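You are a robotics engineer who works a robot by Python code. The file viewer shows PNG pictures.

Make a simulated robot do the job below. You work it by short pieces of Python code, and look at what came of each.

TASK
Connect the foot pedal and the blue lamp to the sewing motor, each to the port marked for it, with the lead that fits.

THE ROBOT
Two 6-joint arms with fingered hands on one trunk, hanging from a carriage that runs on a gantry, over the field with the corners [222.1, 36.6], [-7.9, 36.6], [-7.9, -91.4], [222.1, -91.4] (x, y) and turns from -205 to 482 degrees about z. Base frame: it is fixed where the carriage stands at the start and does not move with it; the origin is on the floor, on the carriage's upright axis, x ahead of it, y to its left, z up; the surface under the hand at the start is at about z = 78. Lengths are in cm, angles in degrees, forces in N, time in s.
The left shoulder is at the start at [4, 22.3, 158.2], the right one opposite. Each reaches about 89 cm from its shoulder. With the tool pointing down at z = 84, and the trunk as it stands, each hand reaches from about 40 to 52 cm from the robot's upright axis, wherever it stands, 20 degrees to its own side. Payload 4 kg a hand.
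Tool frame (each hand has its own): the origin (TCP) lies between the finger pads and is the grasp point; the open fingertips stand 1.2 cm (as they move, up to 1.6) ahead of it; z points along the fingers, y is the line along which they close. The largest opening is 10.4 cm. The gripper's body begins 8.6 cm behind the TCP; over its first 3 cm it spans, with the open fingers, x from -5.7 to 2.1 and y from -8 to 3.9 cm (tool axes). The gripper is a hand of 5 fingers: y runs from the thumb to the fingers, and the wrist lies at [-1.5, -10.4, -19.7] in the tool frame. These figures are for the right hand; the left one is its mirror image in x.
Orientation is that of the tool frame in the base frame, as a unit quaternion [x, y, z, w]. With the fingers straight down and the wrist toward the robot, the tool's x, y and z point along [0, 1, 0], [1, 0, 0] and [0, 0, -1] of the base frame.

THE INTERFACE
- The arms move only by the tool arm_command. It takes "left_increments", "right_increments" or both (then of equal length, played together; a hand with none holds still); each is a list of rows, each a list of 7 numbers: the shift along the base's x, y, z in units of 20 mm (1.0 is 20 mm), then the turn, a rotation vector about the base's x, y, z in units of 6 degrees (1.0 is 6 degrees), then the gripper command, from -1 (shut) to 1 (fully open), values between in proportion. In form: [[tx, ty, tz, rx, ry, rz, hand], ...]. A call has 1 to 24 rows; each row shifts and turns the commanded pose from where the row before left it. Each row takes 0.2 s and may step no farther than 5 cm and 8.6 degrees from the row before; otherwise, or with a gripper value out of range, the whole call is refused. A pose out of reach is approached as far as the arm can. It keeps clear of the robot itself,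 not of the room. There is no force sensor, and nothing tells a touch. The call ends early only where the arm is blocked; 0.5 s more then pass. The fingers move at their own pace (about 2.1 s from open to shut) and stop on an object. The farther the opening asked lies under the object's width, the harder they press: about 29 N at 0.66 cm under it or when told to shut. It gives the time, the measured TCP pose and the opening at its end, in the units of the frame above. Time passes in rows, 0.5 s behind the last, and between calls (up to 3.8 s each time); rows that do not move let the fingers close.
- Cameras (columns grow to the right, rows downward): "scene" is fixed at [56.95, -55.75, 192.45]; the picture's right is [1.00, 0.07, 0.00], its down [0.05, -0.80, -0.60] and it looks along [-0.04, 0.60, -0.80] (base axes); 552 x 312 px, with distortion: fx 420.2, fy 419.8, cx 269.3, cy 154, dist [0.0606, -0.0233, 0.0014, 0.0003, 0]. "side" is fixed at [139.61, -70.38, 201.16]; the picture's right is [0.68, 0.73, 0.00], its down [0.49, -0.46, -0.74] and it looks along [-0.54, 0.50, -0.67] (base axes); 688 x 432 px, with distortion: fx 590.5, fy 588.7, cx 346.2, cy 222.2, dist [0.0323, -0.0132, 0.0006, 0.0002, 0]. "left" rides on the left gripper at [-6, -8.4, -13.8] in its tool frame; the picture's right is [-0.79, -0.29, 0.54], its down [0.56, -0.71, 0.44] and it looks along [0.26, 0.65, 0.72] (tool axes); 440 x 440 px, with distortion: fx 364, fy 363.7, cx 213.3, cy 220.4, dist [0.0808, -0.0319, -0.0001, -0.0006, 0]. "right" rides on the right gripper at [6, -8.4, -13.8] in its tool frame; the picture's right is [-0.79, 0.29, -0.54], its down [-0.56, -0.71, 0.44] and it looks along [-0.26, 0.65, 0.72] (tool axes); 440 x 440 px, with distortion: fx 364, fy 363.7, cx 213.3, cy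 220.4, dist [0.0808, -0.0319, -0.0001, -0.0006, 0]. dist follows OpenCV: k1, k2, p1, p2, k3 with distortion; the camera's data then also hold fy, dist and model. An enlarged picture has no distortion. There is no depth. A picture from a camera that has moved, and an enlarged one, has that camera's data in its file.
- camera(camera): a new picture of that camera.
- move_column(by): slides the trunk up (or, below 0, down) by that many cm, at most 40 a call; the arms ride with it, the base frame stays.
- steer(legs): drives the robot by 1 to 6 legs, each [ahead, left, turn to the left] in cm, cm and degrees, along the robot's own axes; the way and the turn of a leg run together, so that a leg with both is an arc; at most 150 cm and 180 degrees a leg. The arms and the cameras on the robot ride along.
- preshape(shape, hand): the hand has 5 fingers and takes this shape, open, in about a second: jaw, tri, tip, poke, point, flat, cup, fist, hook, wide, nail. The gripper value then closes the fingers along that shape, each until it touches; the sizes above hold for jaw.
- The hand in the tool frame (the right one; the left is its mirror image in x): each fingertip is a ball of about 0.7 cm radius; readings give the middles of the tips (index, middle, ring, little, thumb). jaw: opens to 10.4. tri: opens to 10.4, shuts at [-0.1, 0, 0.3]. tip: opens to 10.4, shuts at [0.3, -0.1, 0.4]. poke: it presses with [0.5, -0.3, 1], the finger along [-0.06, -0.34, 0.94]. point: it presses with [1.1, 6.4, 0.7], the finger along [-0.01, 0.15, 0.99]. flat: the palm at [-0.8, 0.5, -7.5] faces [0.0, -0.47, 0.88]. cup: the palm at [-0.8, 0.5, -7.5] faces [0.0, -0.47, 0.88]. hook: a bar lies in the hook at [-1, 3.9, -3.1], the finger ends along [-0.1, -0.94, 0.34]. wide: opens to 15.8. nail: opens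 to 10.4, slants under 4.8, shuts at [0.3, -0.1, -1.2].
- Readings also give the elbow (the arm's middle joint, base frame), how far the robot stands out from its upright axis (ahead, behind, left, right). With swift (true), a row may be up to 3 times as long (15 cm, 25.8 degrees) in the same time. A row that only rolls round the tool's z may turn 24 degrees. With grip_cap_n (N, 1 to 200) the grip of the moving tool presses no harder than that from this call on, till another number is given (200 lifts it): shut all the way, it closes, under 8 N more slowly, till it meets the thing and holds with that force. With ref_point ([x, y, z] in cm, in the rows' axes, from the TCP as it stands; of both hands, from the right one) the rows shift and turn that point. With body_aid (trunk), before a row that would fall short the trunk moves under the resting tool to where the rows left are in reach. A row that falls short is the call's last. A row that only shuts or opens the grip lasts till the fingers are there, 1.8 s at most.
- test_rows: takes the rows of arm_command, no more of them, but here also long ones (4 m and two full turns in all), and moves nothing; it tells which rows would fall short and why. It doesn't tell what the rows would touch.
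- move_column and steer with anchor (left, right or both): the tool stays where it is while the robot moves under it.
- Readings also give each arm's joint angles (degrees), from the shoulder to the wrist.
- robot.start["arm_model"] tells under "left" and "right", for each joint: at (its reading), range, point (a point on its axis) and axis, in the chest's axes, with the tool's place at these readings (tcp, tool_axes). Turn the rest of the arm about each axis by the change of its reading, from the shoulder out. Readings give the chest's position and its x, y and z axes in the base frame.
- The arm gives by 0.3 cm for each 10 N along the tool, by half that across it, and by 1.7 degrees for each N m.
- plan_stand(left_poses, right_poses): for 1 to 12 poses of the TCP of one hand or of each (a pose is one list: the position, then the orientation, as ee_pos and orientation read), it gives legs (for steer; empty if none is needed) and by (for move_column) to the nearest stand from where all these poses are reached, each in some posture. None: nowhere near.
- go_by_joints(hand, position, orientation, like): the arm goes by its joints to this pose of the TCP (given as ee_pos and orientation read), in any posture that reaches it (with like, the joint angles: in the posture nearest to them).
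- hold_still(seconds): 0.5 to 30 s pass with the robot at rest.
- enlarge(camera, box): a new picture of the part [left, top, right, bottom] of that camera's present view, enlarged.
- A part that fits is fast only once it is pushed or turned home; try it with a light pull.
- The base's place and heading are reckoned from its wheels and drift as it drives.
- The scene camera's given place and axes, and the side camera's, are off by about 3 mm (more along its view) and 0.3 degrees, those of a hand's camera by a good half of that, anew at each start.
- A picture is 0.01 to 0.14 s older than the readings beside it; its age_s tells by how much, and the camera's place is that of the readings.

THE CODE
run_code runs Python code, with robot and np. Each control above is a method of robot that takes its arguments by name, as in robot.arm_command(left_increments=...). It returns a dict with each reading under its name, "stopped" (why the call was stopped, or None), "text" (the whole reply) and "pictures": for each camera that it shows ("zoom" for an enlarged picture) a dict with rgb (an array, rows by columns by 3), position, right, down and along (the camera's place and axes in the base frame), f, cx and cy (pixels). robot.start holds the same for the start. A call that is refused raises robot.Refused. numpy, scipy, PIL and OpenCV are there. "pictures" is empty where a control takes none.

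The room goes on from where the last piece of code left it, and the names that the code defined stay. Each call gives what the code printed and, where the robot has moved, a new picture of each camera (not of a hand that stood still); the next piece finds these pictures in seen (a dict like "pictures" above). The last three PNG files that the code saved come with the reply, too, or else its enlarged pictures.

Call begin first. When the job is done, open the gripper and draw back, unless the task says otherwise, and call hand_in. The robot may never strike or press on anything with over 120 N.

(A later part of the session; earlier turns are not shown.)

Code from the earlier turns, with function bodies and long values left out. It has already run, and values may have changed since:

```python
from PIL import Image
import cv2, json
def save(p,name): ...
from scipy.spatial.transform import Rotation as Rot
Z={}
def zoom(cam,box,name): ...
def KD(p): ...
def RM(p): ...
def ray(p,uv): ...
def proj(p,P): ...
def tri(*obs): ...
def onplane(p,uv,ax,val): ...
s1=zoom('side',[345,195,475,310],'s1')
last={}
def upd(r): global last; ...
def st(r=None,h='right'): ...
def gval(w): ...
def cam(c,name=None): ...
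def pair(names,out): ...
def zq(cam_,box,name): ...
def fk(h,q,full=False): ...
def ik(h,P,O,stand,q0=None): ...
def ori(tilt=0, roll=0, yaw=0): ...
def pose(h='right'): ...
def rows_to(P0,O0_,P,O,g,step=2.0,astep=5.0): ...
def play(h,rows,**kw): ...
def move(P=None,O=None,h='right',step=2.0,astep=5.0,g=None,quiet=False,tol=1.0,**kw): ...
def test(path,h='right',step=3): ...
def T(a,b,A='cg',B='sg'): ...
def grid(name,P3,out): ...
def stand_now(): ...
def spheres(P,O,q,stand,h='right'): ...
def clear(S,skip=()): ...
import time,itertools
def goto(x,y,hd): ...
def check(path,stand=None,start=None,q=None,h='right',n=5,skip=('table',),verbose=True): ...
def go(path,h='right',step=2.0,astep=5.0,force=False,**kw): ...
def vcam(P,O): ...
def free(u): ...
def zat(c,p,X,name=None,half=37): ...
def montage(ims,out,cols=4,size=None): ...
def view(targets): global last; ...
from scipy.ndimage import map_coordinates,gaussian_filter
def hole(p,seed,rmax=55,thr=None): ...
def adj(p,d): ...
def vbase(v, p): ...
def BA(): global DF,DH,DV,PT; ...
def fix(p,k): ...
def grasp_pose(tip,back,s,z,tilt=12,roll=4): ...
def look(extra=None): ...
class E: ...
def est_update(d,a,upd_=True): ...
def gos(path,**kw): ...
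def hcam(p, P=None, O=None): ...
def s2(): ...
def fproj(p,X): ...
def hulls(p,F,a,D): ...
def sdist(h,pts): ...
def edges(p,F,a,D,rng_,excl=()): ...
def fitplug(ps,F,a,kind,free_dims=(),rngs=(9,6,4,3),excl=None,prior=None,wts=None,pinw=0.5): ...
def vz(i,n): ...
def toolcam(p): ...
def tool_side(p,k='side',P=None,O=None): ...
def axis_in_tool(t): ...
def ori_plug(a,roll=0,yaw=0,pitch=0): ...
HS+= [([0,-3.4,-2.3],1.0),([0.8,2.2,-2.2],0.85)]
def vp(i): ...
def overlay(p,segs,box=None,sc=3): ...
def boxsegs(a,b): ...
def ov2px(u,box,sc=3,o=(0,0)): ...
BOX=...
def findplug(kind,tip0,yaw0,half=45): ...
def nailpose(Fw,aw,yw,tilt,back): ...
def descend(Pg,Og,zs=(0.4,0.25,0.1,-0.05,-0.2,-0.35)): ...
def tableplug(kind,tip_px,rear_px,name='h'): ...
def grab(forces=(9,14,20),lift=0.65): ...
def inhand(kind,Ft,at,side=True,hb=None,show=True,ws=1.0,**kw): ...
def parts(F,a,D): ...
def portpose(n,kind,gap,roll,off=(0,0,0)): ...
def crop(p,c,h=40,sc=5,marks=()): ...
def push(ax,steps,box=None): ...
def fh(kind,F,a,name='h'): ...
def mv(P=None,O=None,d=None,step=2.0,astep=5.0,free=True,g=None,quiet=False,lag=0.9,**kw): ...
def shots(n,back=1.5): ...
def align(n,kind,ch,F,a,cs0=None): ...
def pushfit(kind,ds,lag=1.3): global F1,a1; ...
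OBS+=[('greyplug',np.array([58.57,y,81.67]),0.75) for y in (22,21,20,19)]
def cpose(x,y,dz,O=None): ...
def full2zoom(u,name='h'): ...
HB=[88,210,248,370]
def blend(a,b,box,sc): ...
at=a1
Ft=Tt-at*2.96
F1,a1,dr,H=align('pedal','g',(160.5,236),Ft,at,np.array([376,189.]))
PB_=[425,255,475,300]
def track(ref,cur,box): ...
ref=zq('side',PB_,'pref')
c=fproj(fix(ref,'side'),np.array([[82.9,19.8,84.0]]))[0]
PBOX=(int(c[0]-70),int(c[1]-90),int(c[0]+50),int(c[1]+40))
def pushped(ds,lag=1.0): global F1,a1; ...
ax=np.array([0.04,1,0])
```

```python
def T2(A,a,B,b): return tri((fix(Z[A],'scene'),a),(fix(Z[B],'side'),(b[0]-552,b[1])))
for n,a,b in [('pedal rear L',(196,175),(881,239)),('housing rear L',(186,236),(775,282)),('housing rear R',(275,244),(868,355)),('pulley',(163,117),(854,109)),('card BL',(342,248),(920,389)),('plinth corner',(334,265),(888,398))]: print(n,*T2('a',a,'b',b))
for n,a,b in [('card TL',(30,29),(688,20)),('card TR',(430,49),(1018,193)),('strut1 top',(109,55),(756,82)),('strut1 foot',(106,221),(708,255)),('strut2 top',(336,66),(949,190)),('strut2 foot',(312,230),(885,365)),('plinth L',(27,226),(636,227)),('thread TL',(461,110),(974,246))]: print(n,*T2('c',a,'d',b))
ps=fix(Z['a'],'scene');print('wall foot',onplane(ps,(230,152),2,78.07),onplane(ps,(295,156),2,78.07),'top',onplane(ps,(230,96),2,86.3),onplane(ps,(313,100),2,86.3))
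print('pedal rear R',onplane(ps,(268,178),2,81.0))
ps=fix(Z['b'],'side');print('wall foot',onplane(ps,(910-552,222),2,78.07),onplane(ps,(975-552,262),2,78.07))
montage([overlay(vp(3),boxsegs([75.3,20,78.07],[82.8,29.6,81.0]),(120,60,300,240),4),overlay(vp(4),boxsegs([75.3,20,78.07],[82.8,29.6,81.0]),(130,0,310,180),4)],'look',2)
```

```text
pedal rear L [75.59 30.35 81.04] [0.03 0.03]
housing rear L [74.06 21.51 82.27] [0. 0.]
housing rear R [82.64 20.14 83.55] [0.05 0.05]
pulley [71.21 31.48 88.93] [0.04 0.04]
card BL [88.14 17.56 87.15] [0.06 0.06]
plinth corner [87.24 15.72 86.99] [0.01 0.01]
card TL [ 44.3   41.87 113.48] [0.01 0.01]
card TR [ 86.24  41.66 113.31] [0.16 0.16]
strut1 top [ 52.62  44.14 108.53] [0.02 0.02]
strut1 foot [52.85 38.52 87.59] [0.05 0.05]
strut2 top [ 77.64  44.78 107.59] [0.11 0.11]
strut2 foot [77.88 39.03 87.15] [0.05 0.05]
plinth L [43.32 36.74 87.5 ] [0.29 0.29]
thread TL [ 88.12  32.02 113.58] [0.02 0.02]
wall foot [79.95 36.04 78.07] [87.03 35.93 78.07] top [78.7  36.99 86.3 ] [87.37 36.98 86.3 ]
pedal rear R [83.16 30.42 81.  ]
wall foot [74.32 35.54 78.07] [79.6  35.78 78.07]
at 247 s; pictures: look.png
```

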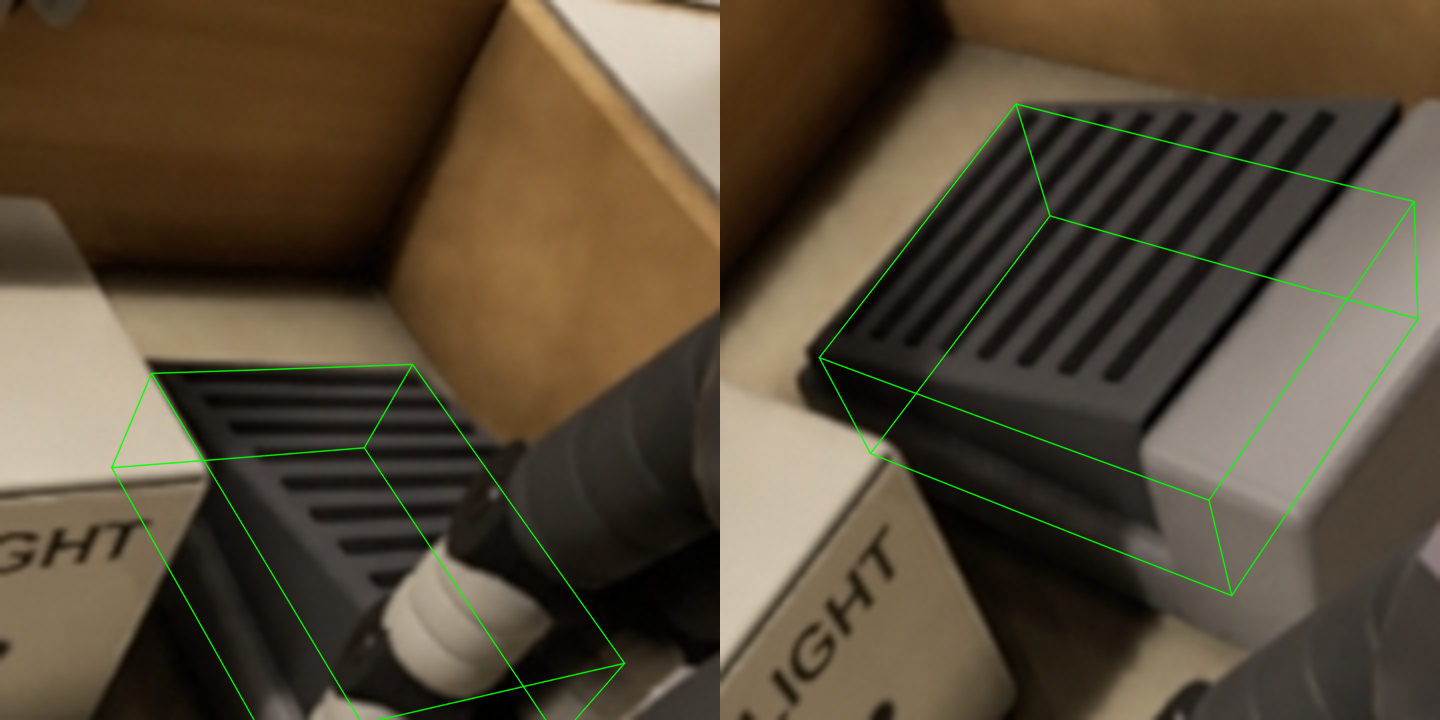

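```python
def slab(A,B,C,n=9,m=9,r=0.6):
    A,B,C=map(np.array,(A,B,C));return [A+(B-A)*u+(C-A)*v for u in np.linspace(0,1,n) for v in np.linspace(0,1,m)]
CARD=np.array(slab([44.3,41.8,113.4],[86.3,41.8,113.4],[44.3,57,87.5],20,14)+slab([88.1,32,113.6],[130,32,113.6],[88.1,17.5,87.2],15,14)
  +[np.array([x,38.7,87.5])+np.array([0,5.8,20.5])*t for x in(52.8,77.8) for t in np.linspace(0,1,12)]+[np.array([88.1,32,113.6])+np.array([0,0,-26])*t*0 for t in (0,)])
OB2=[o for o in OBS if o[0]!='motor']+[('motor',np.array([x,30.5,89.6]),4.1) for x in (61.5,64,66.5)]+[('motor',np.array([70.3,31,89.3]),2.0)]
BX2=[b for b in BOX if b[0] in('mbox','lbase','table')]+[('pedal',np.array([74.6,17,78]),np.array([83,24,84.1])),('pedal',np.array([75,24,78]),np.array([83.2,27,83.0])),('pedal',np.array([75,27,78]),np.array([83.2,30.6,81.9])),('pl1',np.array([43.3,36.4,78]),np.array([130,60,87.4])),('pl2',np.array([87.2,15.7,78]),np.array([130,37,87.2]))]
OC=np.array([o[1] for o in OB2]);OR=np.array([o[2] for o in OB2]);BA_=np.array([b[1] for b in BX2]);BB_=np.array([b[2] for b in BX2])
def clr(S):
    C=np.array([s[0] for s in S]);R=np.array([s[1] for s in S])
    d1=np.linalg.norm(C[:,None]-OC,axis=2)-OR-R[:,None];d2=np.linalg.norm(C[:,None]-np.clip(C[:,None],BA_,BB_),axis=2)-R[:,None];d3=np.linalg.norm(C[:,None]-CARD,axis=2)-R[:,None]-0.3
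    D=np.c_[d1,d2,d3.min(1)];i,j=np.unravel_index(D.argmin(),D.shape);nm=([o[0] for o in OB2]+[b[0] for b in BX2]+['card'])[j]
    return D.min(),nm,i
HS_nail=list(HS)
HS_point=HS[:8]+[([1.2,4.6,-6],1.0),([-1,3.6,-4.3],0.95),([-3,3,-4.3],1.1),([-4.8,2.2,-5.3],1.0),([0,-3.3,-8.5],2.0),([0,-2,-5],1.4),([-1,1,-3.6],1.0),([1.1,5.6,-3.5],0.9)]
def sph(P,O,q,stand,h,hs):
    global HS
    HS=hs;S=spheres(P,O,q,stand,h);HS=HS_nail
    Rz=Rot.from_euler('z',stand[2],degrees=True).as_matrix();pts=fk(h,q,True)[2]@Rz.T+[stand[0],stand[1],stand[3]]
    return S+[(pts[1]+(pts[3]-pts[1])*t,4.8) for t in (0.2,0.4,0.6,0.8)]
TIPL=np.array([-1.1,6.3,0.0]);TW=np.array([79.2,31.4,79.2])
Pr=E.P+[0,1.0,0];Or=E.O
def evalu(x):
    stand=tuple(x[:4]);Ol=ori(x[4],x[5],x[6]);Pl=TW-Ol@TIPL
    Orr=ori_plug(at,x[7],-2.3);Prr=Pr+Or@Ft-Orr@Ft
    qr,er,mr=ik('right',Prr,Orr,stand,[20,0,0,70,0,-45,40]);ql,el,ml=ik('left',Pl,Ol,stand,[30,-5,0,60,0,-45,0])
    Sr=sph(Prr,Orr,qr,stand,'right',HS_nail);Sl=sph(Pl,Ol,ql,stand,'left',HS_point)
    cr=clr(Sr[:8]+Sr[16:]);cl=clr(Sl[:15]+Sl[16:])
    Cr=np.array([s[0] for s in Sr]);Cl=np.array([s[0] for s in Sl]);dd=(np.linalg.norm(Cr[:,None]-Cl,axis=2)-np.array([s[1] for s in Sr])[:,None]-np.array([s[1] for s in Sl])).min()
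    sc=min(cr[0],cl[0],dd-1,(qr[1]+12)/2,(ql[1]+12)/2,mr/3,ml/3)-3*(er+el)
    return sc,(np.round(qr),np.round(ql),cr,cl,dd,er,el)
rng=np.random.default_rng(1);lo=np.array([0,0,-20,118,-35,-40,-70,-10]);hi=np.array([45,36,40,160,35,25,70,25]);res_=[];t=time.time()
while time.time()-t<22:
    x=rng.uniform(lo,hi);res_.append((evalu(x)[0],x))
res_.sort(key=lambda r:-r[0]);print(len(res_));top=res_[:4]
while time.time()-t<55:
    for k in range(4):
        x=np.clip(top[k][1]+rng.normal(size=8)*(hi-lo)*0.05,lo,hi);s=evalu(x)[0]
        if s>top[k][0]: top[k]=(s,x)
for s,x in top: print(round(s,2),np.round(x),evalu(x)[1])
```

```text
96
-1.0 [ 19.  18.   6. 143. -11. -21.  -1.  10.] (array([ 16., -13.,   0.,  42., -53., -14.,  84.]), array([ 33., -14.,   0.,  37.,  -3., -55.,   5.]), (np.float64(5.713585415785898), 'pedal', np.int64(5)), (np.float64(-1.0), 'pl1', np.int64(11)), np.float64(7.578859206257225), np.float64(1.038445666552631e-14), np.float64(3.102658146802057e-12))
-1.81 [ 41.   1.  32. 154.  31.   1. -48.   7.] (array([  -2.,  -14.,    0.,   35., -114.,  -31.,  165.]), array([  19.,   -4.,    0.,   34.,   63.,  -32., -140.]), (np.float64(5.720812555583248), 'pedal', np.int64(5)), (np.float64(-1.8141667592873176), 'pl1', np.int64(12)), np.float64(13.383226233826296), np.float64(4.896995908496207e-12), np.float64(4.350040111641751e-11))
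-0.57 [ 32.  26. -12. 153.  20. -17. -44.  -2.] (array([ 19., -12.,   0.,  16., -95.,   0., 117.]), array([  0., -12.,   0.,  60., -25., -35., -27.]), (np.float64(5.676651168411278), 'pedal', np.int64(5)), (np.float64(-0.5666877540064785), 'motor', np.int64(0)), np.float64(8.369440435673452), np.float64(2.4359195400000976e-13), np.float64(7.291108304835047e-11))
-1.99 [ 41.   6.  22. 150.   4. -33. -32.  13.] (array([ -11.,  -16.,    0.,   51., -126.,  -25.,  163.]), array([ 16., -16.,   0.,  52., -16., -64., -46.]), (np.float64(5.693613429754928), 'pedal', np.int64(5)), (np.float64(-0.8434808986891511), 'pl1', np.int64(11)), np.float64(7.86049356554451), np.float64(4.533641788448938e-10), np.float64(2.607949154893508e-13))
at 247 s; pictures: none, as the robot has not moved
```

```python
def pedal_state(show=False):
    p=fix(zq('side',[415,240,495,310],'p'),'side');P,O=pose();F=P+O@F1
    xs=np.arange(-2.2,2.2,0.03)+F[0];ys=np.arange(6.3,9.5,0.03)+F[1]
    X,Y=np.meshgrid(xs,ys);u=fproj(p,np.c_[X.ravel(),Y.ravel(),np.full(X.size,83.0)])
    g=np.asarray(p['rgb'],float).mean(2);im=map_coordinates(g,[u[:,1],u[:,0]],order=3).reshape(X.shape)
    best=max((np.var(np.diff(gaussian_filter(np.array([map_coordinates(im,[j+np.tan(np.radians(a))*(np.arange(im.shape[1])-im.shape[1]/2),np.arange(im.shape[1])],order=1,mode='nearest').mean() for j in range(15,im.shape[0]-15)]),0.7))),a) for a in np.arange(-10,10,0.2))
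    if show: Image.fromarray(np.clip(im*3,0,255).astype(np.uint8)[::-1]).resize((440,320)).save('rect.png')
    return best[1]
print(pedal_state(True))
BOX=[b for b in BOX if b[0] not in('pedal','pedalP','shelf','shelfb')]+[b for b in BX2 if b[0] in('pl1','pl2')]
OBS=OB2
check([(E.P+[0,7.8,0],E.O)])
```

```text
-2.8000000000000256
[78.73 21.44 80.76] q [  5.  20.   0.  73. -14. -57. 103.] e 0.0 margin 43 minq2 20 min|q6| 56 [('mbox', (1.3, 13)), ('pl2', (4.0, 8)), ('redplug', (4.8, 14))]
at 247 s; pictures: rect.png
```

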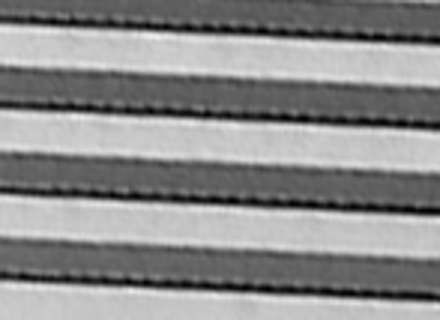

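```python
hy=-2.3;py=-2.8;ims=[]
def slide_step(L,target=0.0,gain=0.3):
    global hy,py,F1,a1
    dy=np.clip((target-py)*gain,-0.8,0.8);th=np.radians(py)
    d=np.array([-np.sin(th),np.cos(th),0])*L+np.array([np.radians(dy)*9,0,0])
    ny=py+dy;Rz=Rot.from_euler('z',ny-hy,degrees=True).as_matrix();piv=E.O@F1
    mv(E.P+d+piv-Rz@piv,Rz@E.O,free=False,step=0.25,lag=0.8);hy=ny
    zq('right',HB,'h');F1,a1,i1=fh('g',F1,a1);py=pedal_state();print('   pedal yaw',round(py,1));return i1
for k in range(4): ims.append(slide_step(0.8))
montage(ims,'look',2)
```

```text
est [78.9  14.44 80.76] res [ 0.03 -0.15 -0.04] ang [-0.06 -0.   -0.21] w 0.54
F [ 1.69 -0.89 -0.11] a [ 0.83 -0.39  0.4 ] tip [ 4.14 -2.05  1.08] med 0.17 {}
   world F [78.81 15.99 81.6 ] dir [0.02 1.   0.01] pitch 0.8 yaw -1.3
   pedal yaw -2.4
est [79.06 15.24 80.76] res [-0.17 -0.15  0.01] ang [ 0.06  0.13 -0.07] w 0.55
F [ 1.69 -0.87 -0.11] a [ 0.83 -0.39  0.39] tip [ 4.16 -2.02  1.05] med 0.16 {}
   world F [78.78 16.77 81.65] dir [0.02 1.   0.03] pitch 1.5 yaw -1.2
   pedal yaw -2.0
est [79.19 16.04 80.76] res [ 0.05 -0.11 -0.09] ang [ 0.06  0.13 -0.35] w 0.51
F [ 1.7  -0.88 -0.11] a [ 0.83 -0.39  0.4 ] tip [ 4.16 -2.03  1.06] med 0.16 {}
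   world F [79.12 17.62 81.56] dir [0.02 1.   0.02] pitch 1.2 yaw -0.9
   pedal yaw -1.6
est [79.29 16.84 80.76] res [ 0.05 -0.01 -0.02] ang [-0.17  0.17 -0.21] w 0.44
F [ 1.72 -0.9  -0.1 ] a [ 0.82 -0.37  0.43] tip [ 4.16 -2.    1.16] med 0.16 {}
   world F [79.21 18.56 81.62] dir [ 0.03  1.   -0.01] pitch -0.6 yaw -1.5
   pedal yaw -1.4
at 252 s; pictures: scene, right, side, look.png
```

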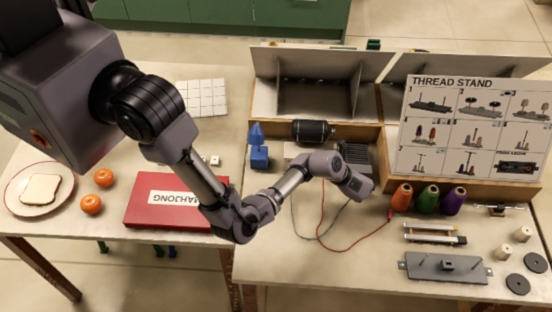

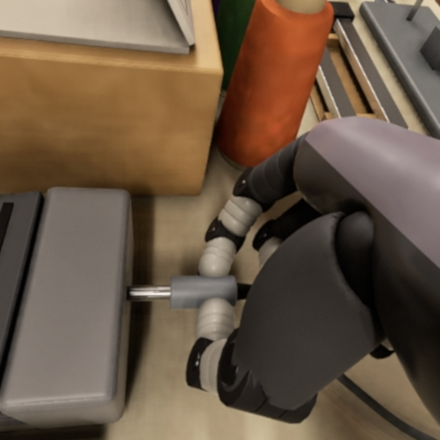

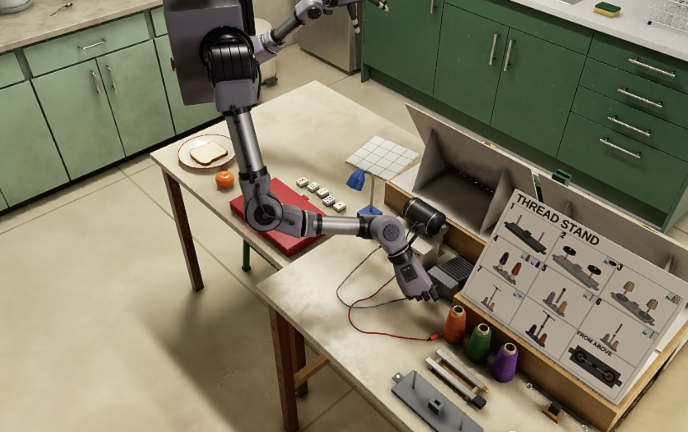

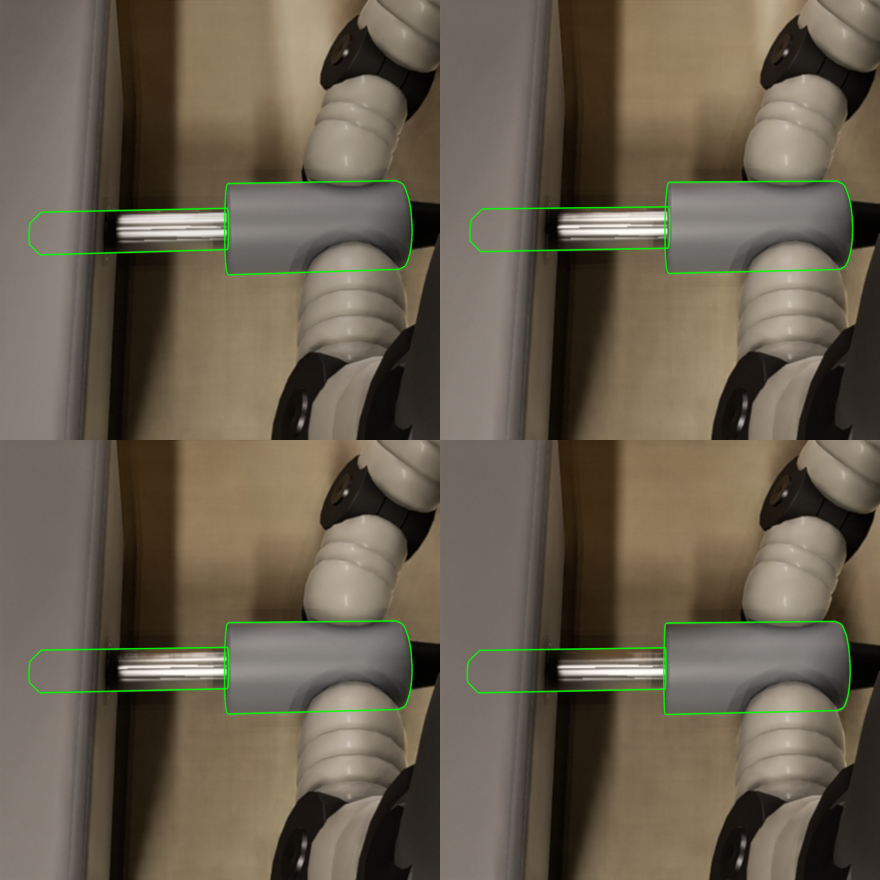

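```python
ims=[]
for L in (0.8,0.7,0.5,0.4,0.3,0.3):
    ims.append(slide_step(L))
    if last['right_ee_pos'][1]-E.P[1]<-0.38:break
montage(ims,'look',3);save(Z['p'],'look2.png')
```

```text
est [79.38 17.64 80.76] res [-0.05 -0.17 -0.  ] ang [-0.17  0.17 -0.35] w 0.58
F [ 1.72 -0.89 -0.14] a [ 0.83 -0.37  0.42] tip [ 4.18 -1.99  1.1 ] med 0.15 {}
   world F [79.21 19.18 81.68] dir [ 0.03  1.   -0.  ] pitch -0.1 yaw -1.4
   pedal yaw -1.8
est [79.48 18.34 80.76] res [ 0.05  0.01 -0.12] ang [-0.17  0.17 -0.07] w 0.48
F [ 1.75 -0.9  -0.16] a [ 0.83 -0.36  0.42] tip [ 4.21 -1.98  1.08] med 0.18 {}
   world F [79.4  20.07 81.59] dir [ 0.04  1.   -0.  ] pitch -0.0 yaw -2.2
   pedal yaw -1.6
est [79.57 18.84 80.76] res [-0.11 -0.07 -0.06] ang [-0.02  0.13 -0.21] w 0.53
F [ 1.74 -0.89 -0.15] a [ 0.83 -0.36  0.41] tip [ 4.21 -1.98  1.07] med 0.21 {}
   world F [79.34 20.49 81.64] dir [0.03 1.   0.  ] pitch 0.2 yaw -2.0
   pedal yaw -1.8
est [79.67 19.23 80.76] res [ 0.02 -0.16 -0.08] ang [-0.17  0.17 -0.07] w 0.52
F [ 1.72 -0.89 -0.12] a [ 0.83 -0.37  0.42] tip [ 4.18 -1.98  1.13] med 0.19 {}
   world F [79.56 20.79 81.58] dir [ 0.04  1.   -0.  ] pitch -0.2 yaw -2.0
   pedal yaw -1.8
est [79.76 19.53 80.76] res [-0.13 -0.22 -0.13] ang [-0.17  0.17 -0.07] w 0.58
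F [ 1.74 -0.92 -0.19] a [ 0.83 -0.37  0.41] tip [ 4.2  -2.    1.03] med 0.17 {}
   world F [79.48 21.02 81.61] dir [0.04 1.   0.01] pitch 0.3 yaw -2.1
   pedal yaw -1.8
est [79.86 19.83 80.76] res [-0.19 -0.24 -0.12] ang [-0.19  0.15  0.03] w 0.57
F [ 1.67 -0.92 -0.16] a [ 0.83 -0.39  0.4 ] tip [ 4.12 -2.08  1.03] med 0.23 {}
   world F [79.49 21.26 81.56] dir [0.01 1.   0.01] pitch 0.8 yaw -0.6
   pedal yaw -1.8
at 258 s; pictures: scene, right, side, look.png, look2.png
```

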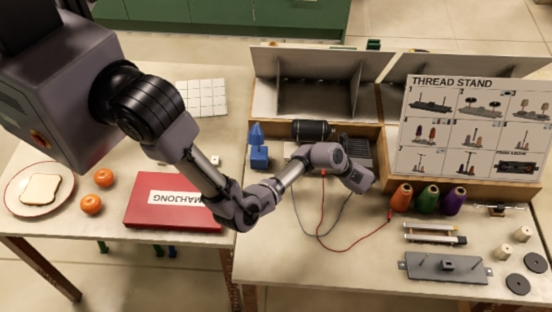

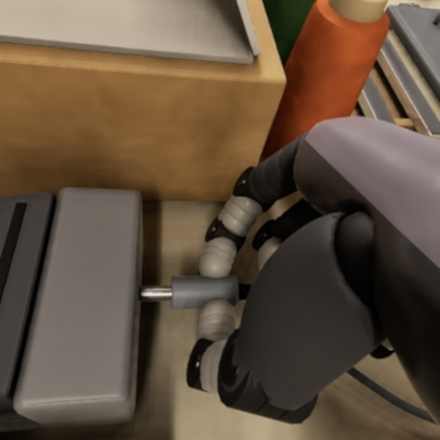

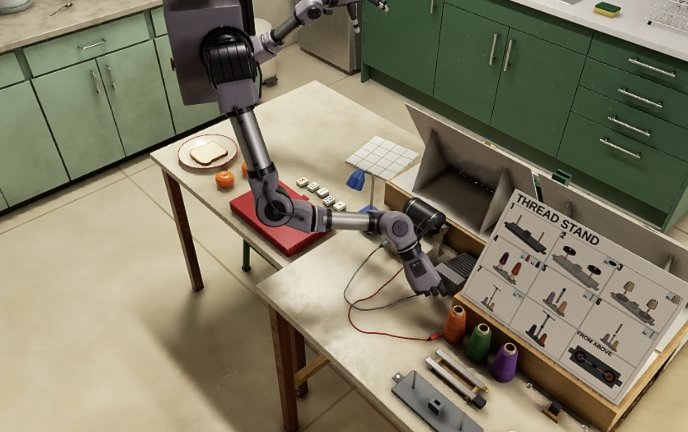

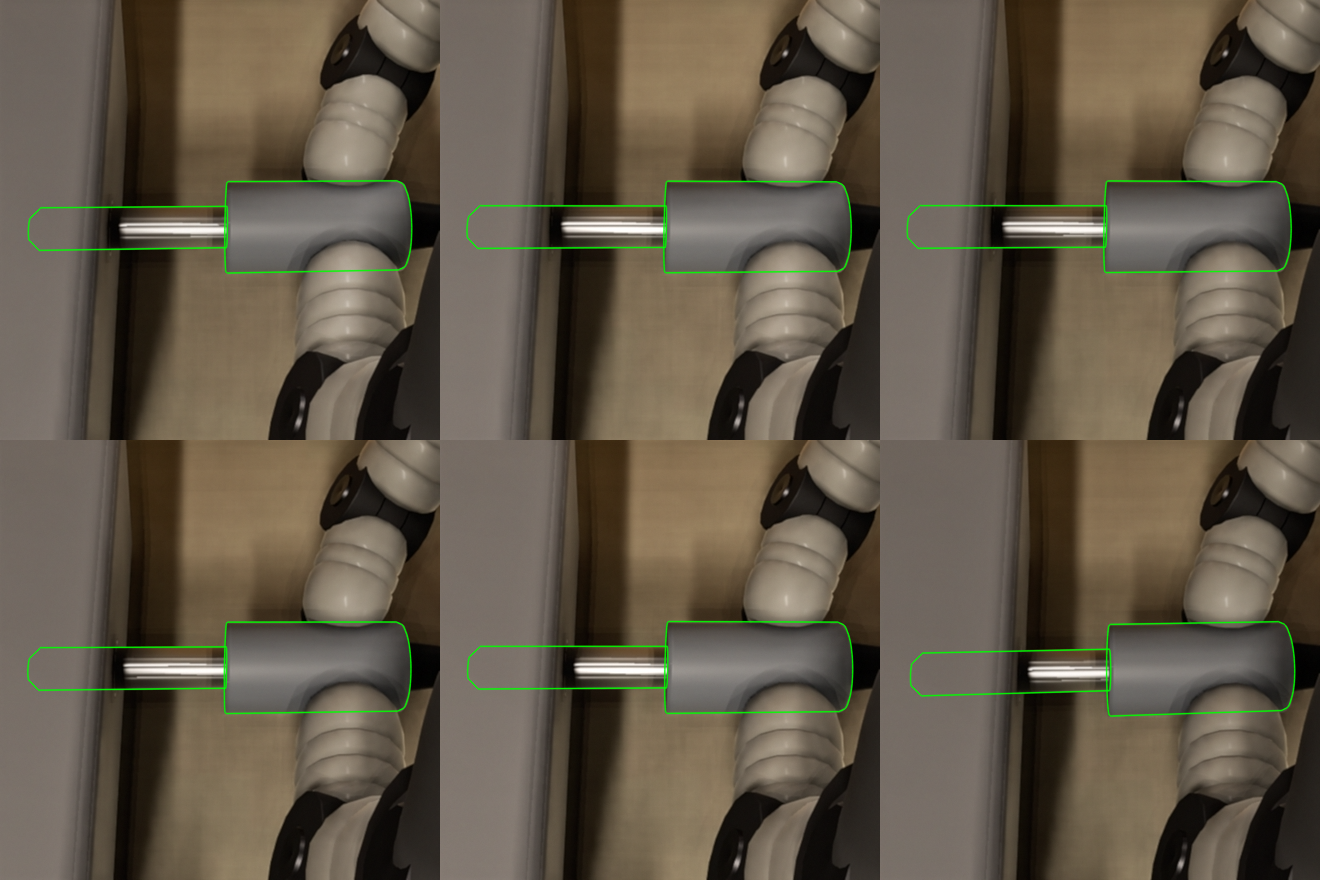

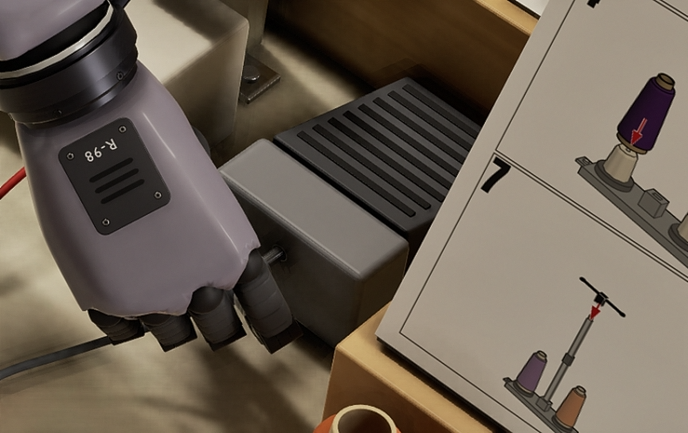

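```python
cref=zq('scene',[240,35,440,150],'cref')
ax=np.array([0.03,1,0])
pushfit('g',[ax*0.3+[-0.15,0,0.05],ax*0.35+[0,0,0.04],ax*0.35+[0,0,0.04],ax*0.3,ax*0.3,ax*0.25],lag=1.2)
print(track(cref,zq('scene',[240,35,440,150],'c'),(20,20,140,120)),pedal_state())
```

```text
est [79.72 20.13 80.81] res [ 0.   -0.42 -0.03] ang [-0.38  0.03 -0.01] w 0.57
F [ 1.65 -0.86 -0.13] a [ 0.83 -0.39  0.4 ] tip [ 4.11 -2.    1.05] med 0.21 {}
   world F [79.59 21.35 81.66] dir [0.02 1.   0.02] pitch 0.9 yaw -1.0
est [79.73 20.48 80.85] res [ 0.11 -0.75 -0.16] ang [-0.35  0.18  0.03] w 0.53
F [ 1.6  -0.84 -0.22] a [ 0.83 -0.39  0.39] tip [ 4.06 -2.    0.94] med 0.22 {}
   world F [79.7  21.29 81.62] dir [0.01 1.   0.03] pitch 1.5 yaw -0.7
est [79.74 20.83 80.89] res [ 0.22 -0.77 -0.21] ang [-0.5   0.25 -0.13] w 0.54
F [ 1.6  -0.83 -0.29] a [ 0.83 -0.38  0.41] tip [ 4.05 -1.97  0.91] med 0.14 {}
   world F [79.83 21.59 81.67] dir [0.02 1.   0.01] pitch 0.6 yaw -1.0
est [79.75 21.13 80.89] res [ 0.18 -0.95 -0.11] ang [-0.5   0.25 -0.13] w 0.54
F [ 1.55 -0.77 -0.27] a [ 0.83 -0.4   0.4 ] tip [ 3.99 -1.94  0.91] med 0.23 {}
   world F [79.83 21.65 81.73] dir [0.01 1.   0.02] pitch 0.9 yaw -0.3
est [79.75 21.43 80.89] res [ 0.12 -0.78 -0.04] ang [-0.44  0.16 -0.15] w 0.54
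F [ 1.41 -0.61 -0.08] a [ 0.83 -0.4   0.38] tip [ 3.87 -1.8   1.05] med 0.31 {}
   world F [79.88 22.02 81.55] dir [-0.    1.    0.04] pitch 2.0 yaw 0.0
est [79.76 21.68 80.89] res [ 0.25 -0.8  -0.1 ] ang [-0.52  0.23 -0.03] w 0.54
F [ 1.57 -0.76 -0.32] a [ 0.84 -0.4   0.38] tip [ 4.04 -1.95  0.79] med 0.27 {}
   world F [79.92 22.34 81.79] dir [0.   1.   0.04] pitch 2.5 yaw -0.1
(array([0, 0]), 1.0) -3.552713678800501e-14
at 263 s; pictures: scene, right, side, look.png
```

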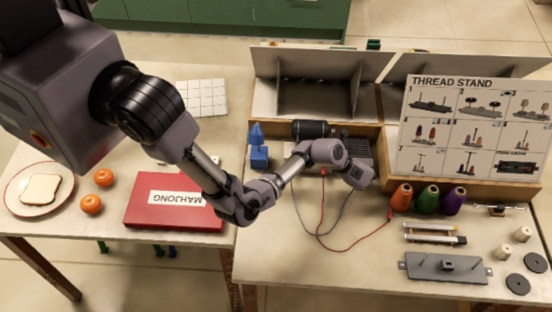

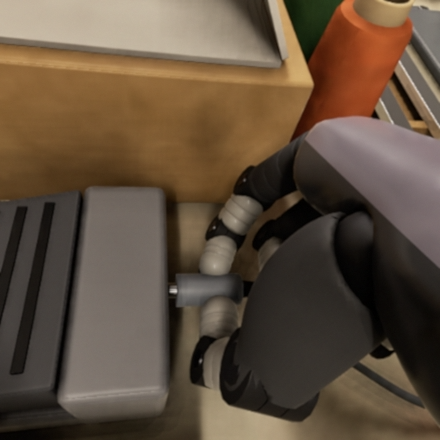

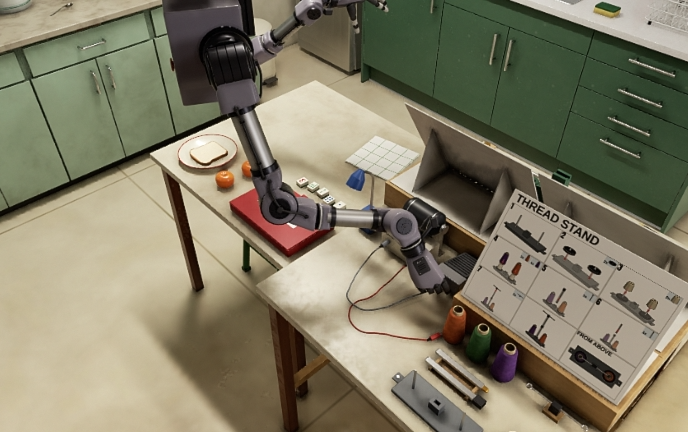

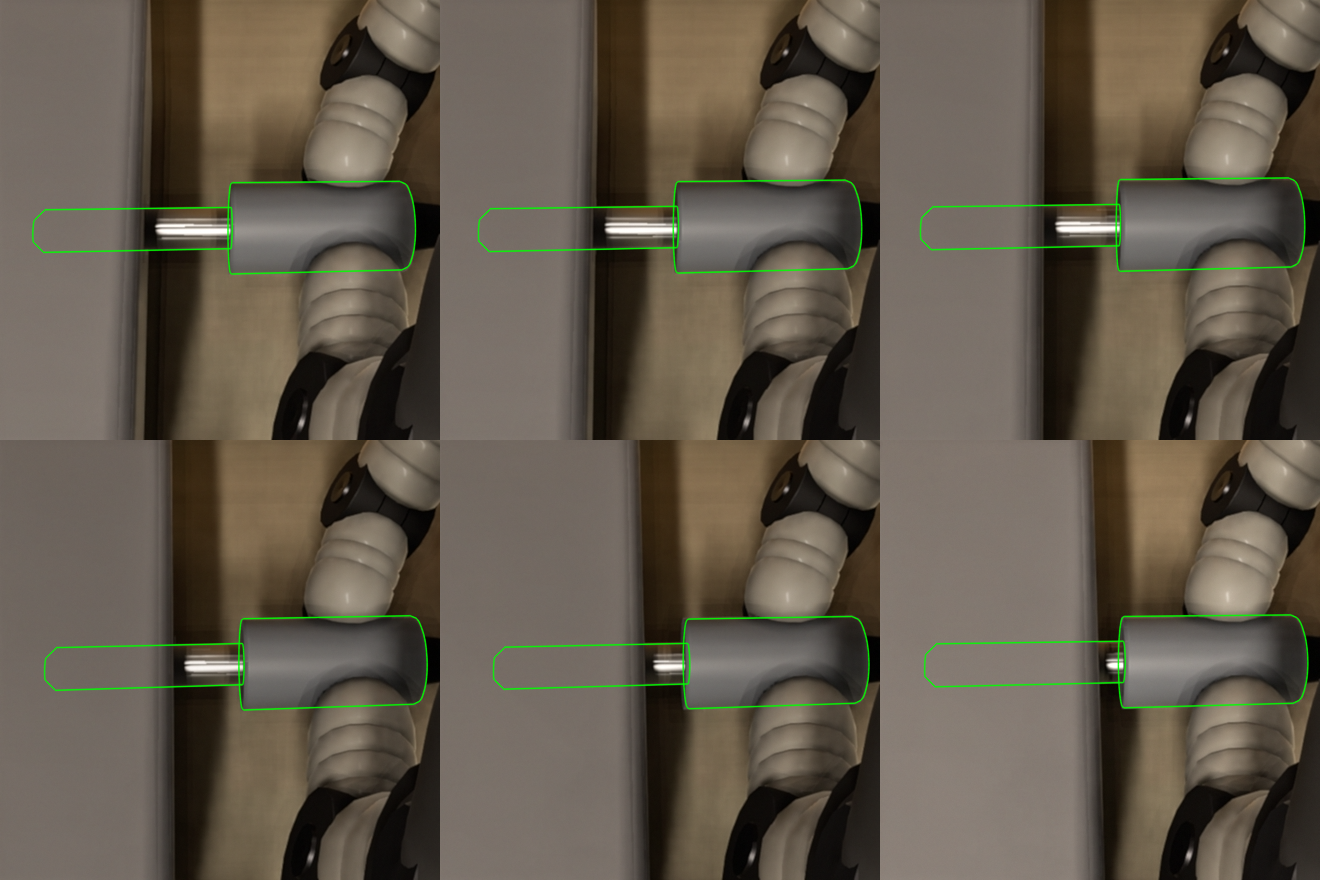

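```python
pushfit('g',[[0.18,0.15,0.03],[0,0.2,0.02],[0,0.2,0],[0,0.15,0]],lag=1.35)
zq('right',[130,240,250,360],'h');save(Z['h'],'look2.png')
```

```text
est [79.94 21.83 80.92] res [-0.08 -0.78 -0.34] ang [-0.31  0.34  0.06] w 0.54
F [ 1.56 -0.78 -0.31] a [ 0.83 -0.4   0.39] tip [ 4.02 -1.97  0.85] med 0.31 {}
   world F [79.75 22.52 81.57] dir [-0.    1.    0.03] pitch 1.6 yaw 0.0
est [79.94 22.03 80.94] res [-0.   -0.85 -0.23] ang [-0.36  0.2  -0.03] w 0.54
F [ 1.36 -0.55  0.06] a [ 0.8  -0.38  0.46] tip [ 3.74 -1.66  1.43] med 0.51 {}
   world F [79.99 22.54 81.26] dir [ 0.02  1.   -0.05] pitch -2.8 yaw -1.1
est [79.94 22.23 80.94] res [-0.   -1.04 -0.23] ang [-0.52  0.23 -0.03] w 0.51
F [ 1.32 -0.51  0.11] a [ 0.8  -0.36  0.47] tip [ 3.69 -1.59  1.52] med 0.49 {}
   world F [80.02 22.52 81.19] dir [ 0.03  1.   -0.07] pitch -3.7 yaw -1.7
est [79.94 22.38 80.94] res [-0.   -1.16 -0.26] ang [-0.58  0.33 -0.02] w 0.51
F [ 1.18 -0.37  0.33] a [ 0.81 -0.38  0.45] tip [ 3.57 -1.5   1.66] med 0.49 {}
   world F [80.11 22.47 80.89] dir [ 0.01  1.   -0.04] pitch -2.2 yaw -0.7
at 265 s; pictures: scene, right, side, look.png, look2.png
```

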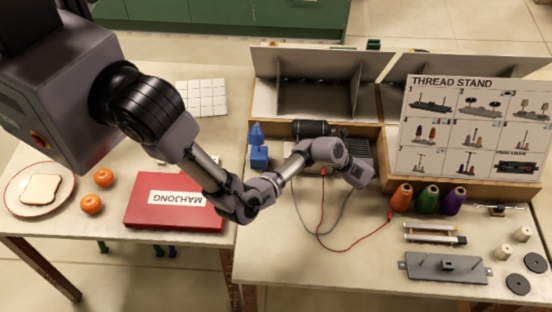

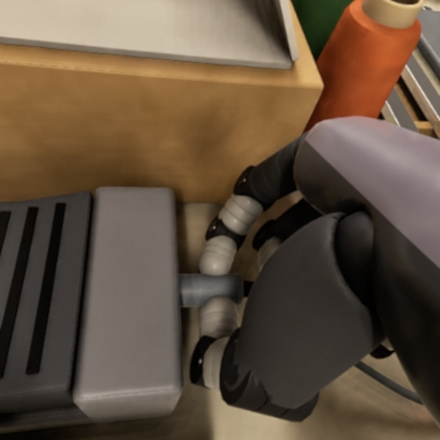

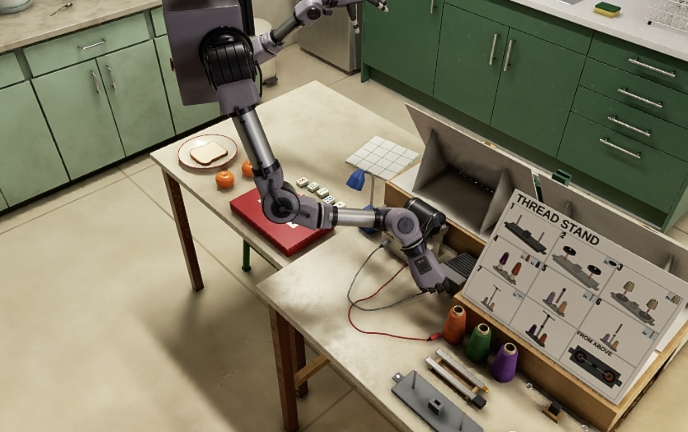

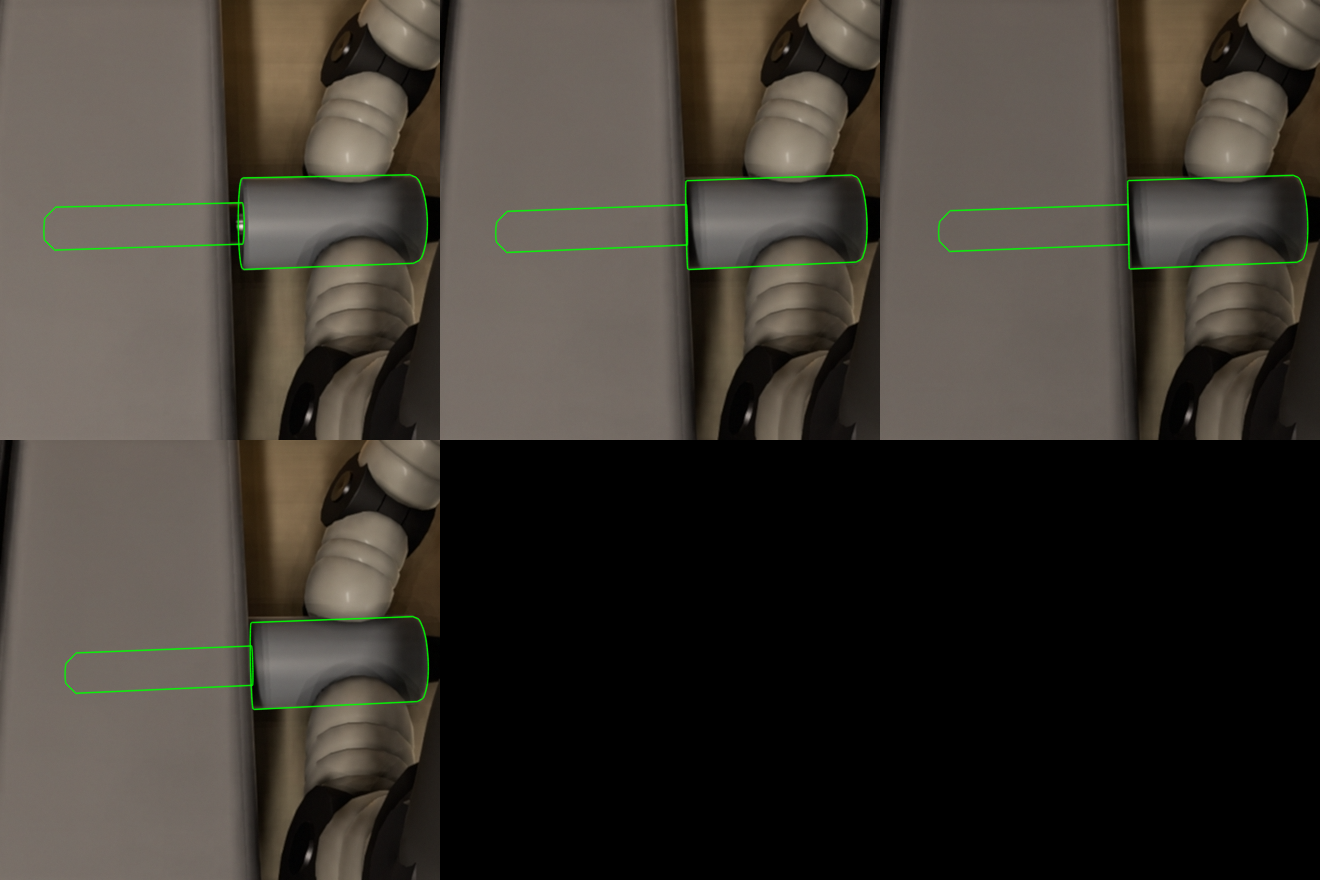

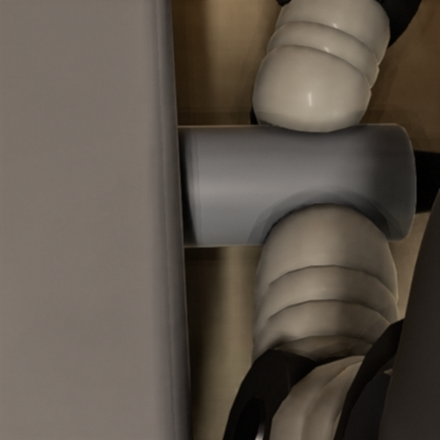

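```python
ims=[Z['h']]
for d in [[0,-0.6,-0.1],[-0.03,-0.5,-0.1],[0,-0.35,0],[0,-0.35,0],[0,-0.4,0]]:
    mv(d=d,free=False,step=0.15,lag=1.0);ims.append(zq('right',[130,240,250,360],'h'))
montage(ims,'look',3)
```

```text
est [79.94 21.78 80.84] res [-0.01 -0.64 -0.18] ang [-0.25  0.24  0.04] w 0.54
est [79.91 21.28 80.74] res [-0.03 -0.13 -0.13] ang [-0.21  0.1   0.27] w 0.51
est [79.91 20.93 80.74] res [-0.04  0.1  -0.16] ang [-0.11  0.16  0.29] w 0.5
est [79.91 20.58 80.74] res [-0.    0.05 -0.02] ang [-0.19  0.08  0.34] w 0.5
est [79.91 20.18 80.74] res [ 0.01  0.02 -0.13] ang [-0.19  0.11  0.18] w 0.5
at 270 s; pictures: scene, right, side, look.png
```

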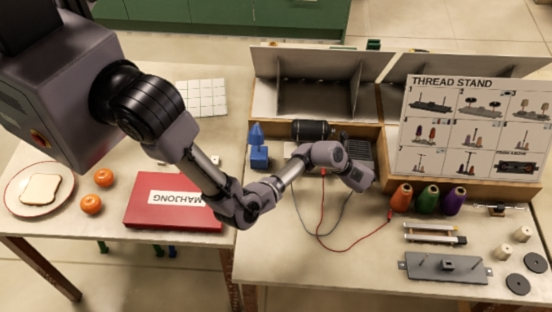

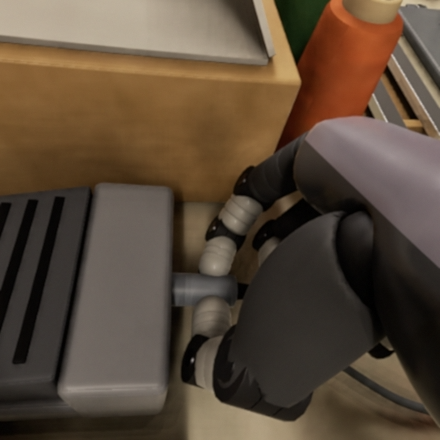

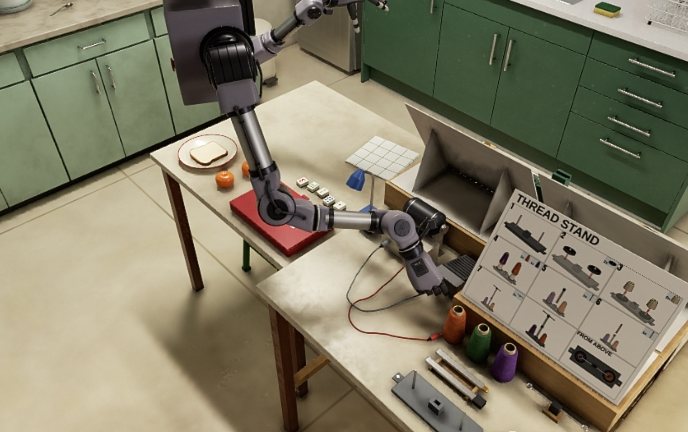

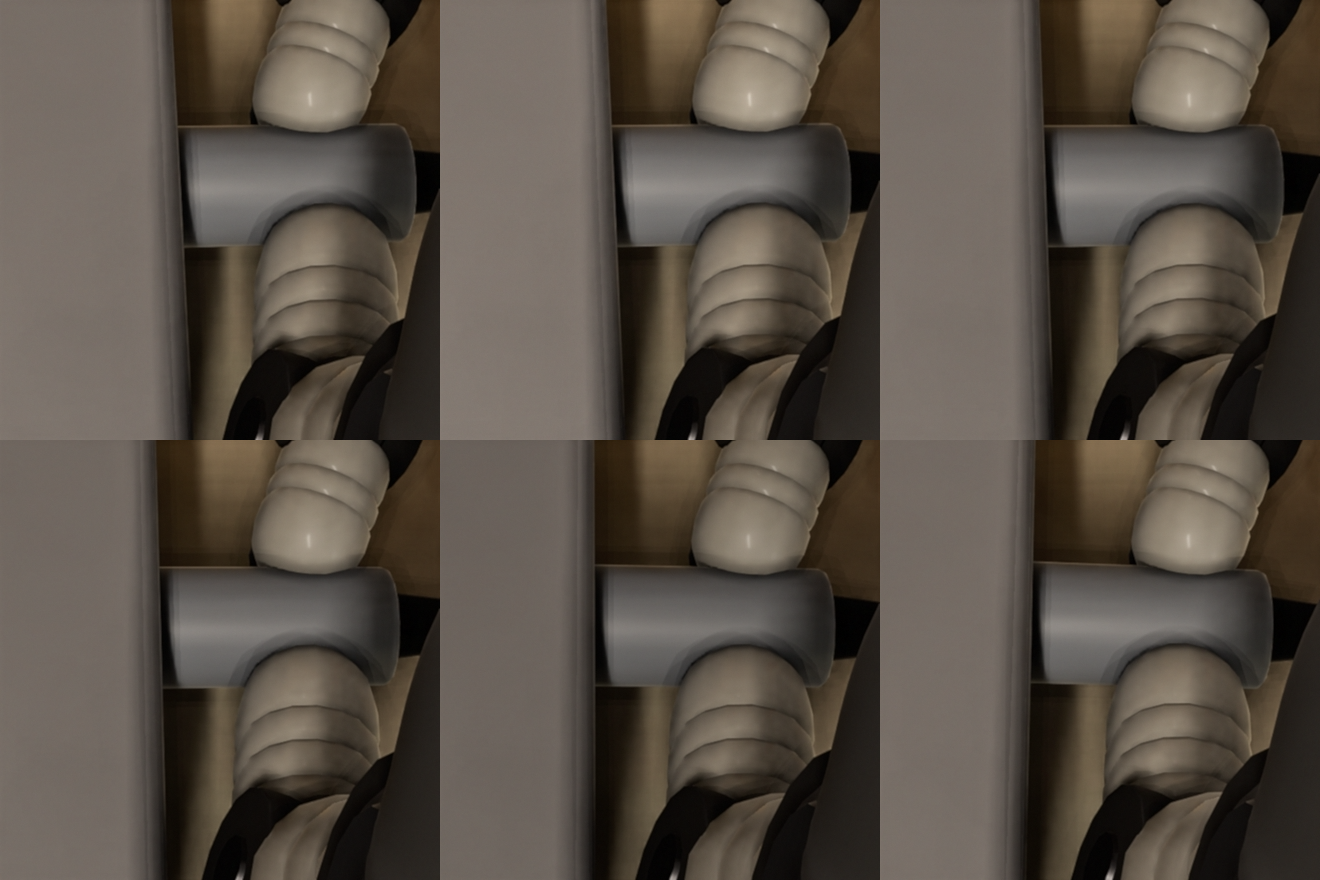

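```python
F1=np.array([1.68,-0.8,-0.25]);ims=[]
for k in range(5):
    mv(d=[-0.24,-1.0,0],free=False,step=0.25,lag=0.7);ims.append(zq('right',[130,240,250,360],'h'));print('   yaw',round(pedal_state(),1))
montage(ims,'look',3)
zq('side',[345,195,475,310],'s1b');montage(blend(s1,Z['s1b'],(330,210,590,430),2.5),'look2',2)
```

```text
est [79.67 19.18 80.74] res [ 0.02  0.2  -0.2 ] ang [-0.04  0.08  0.18] w 0.51
   yaw -5.0
est [79.43 18.18 80.74] res [-0.18 -0.01  0.01] ang [-0.19  0.15  0.03] w 0.57
   yaw -6.8
est [79.19 17.18 80.74] res [-0.09  0.02 -0.12] ang [-0.19  0.15  0.03] w 0.54
   yaw -7.6
est [78.95 16.18 80.74] res [-0.06  0.16 -0.15] ang [-0.02  0.13 -0.07] w 0.49
   yaw -7.8
est [78.71 15.18 80.74] res [-0.    0.06 -0.1 ] ang [-0.17  0.17 -0.07] w 0.48
   yaw -7.8
at 276 s; pictures: scene, right, side, look.png, look2.png
```

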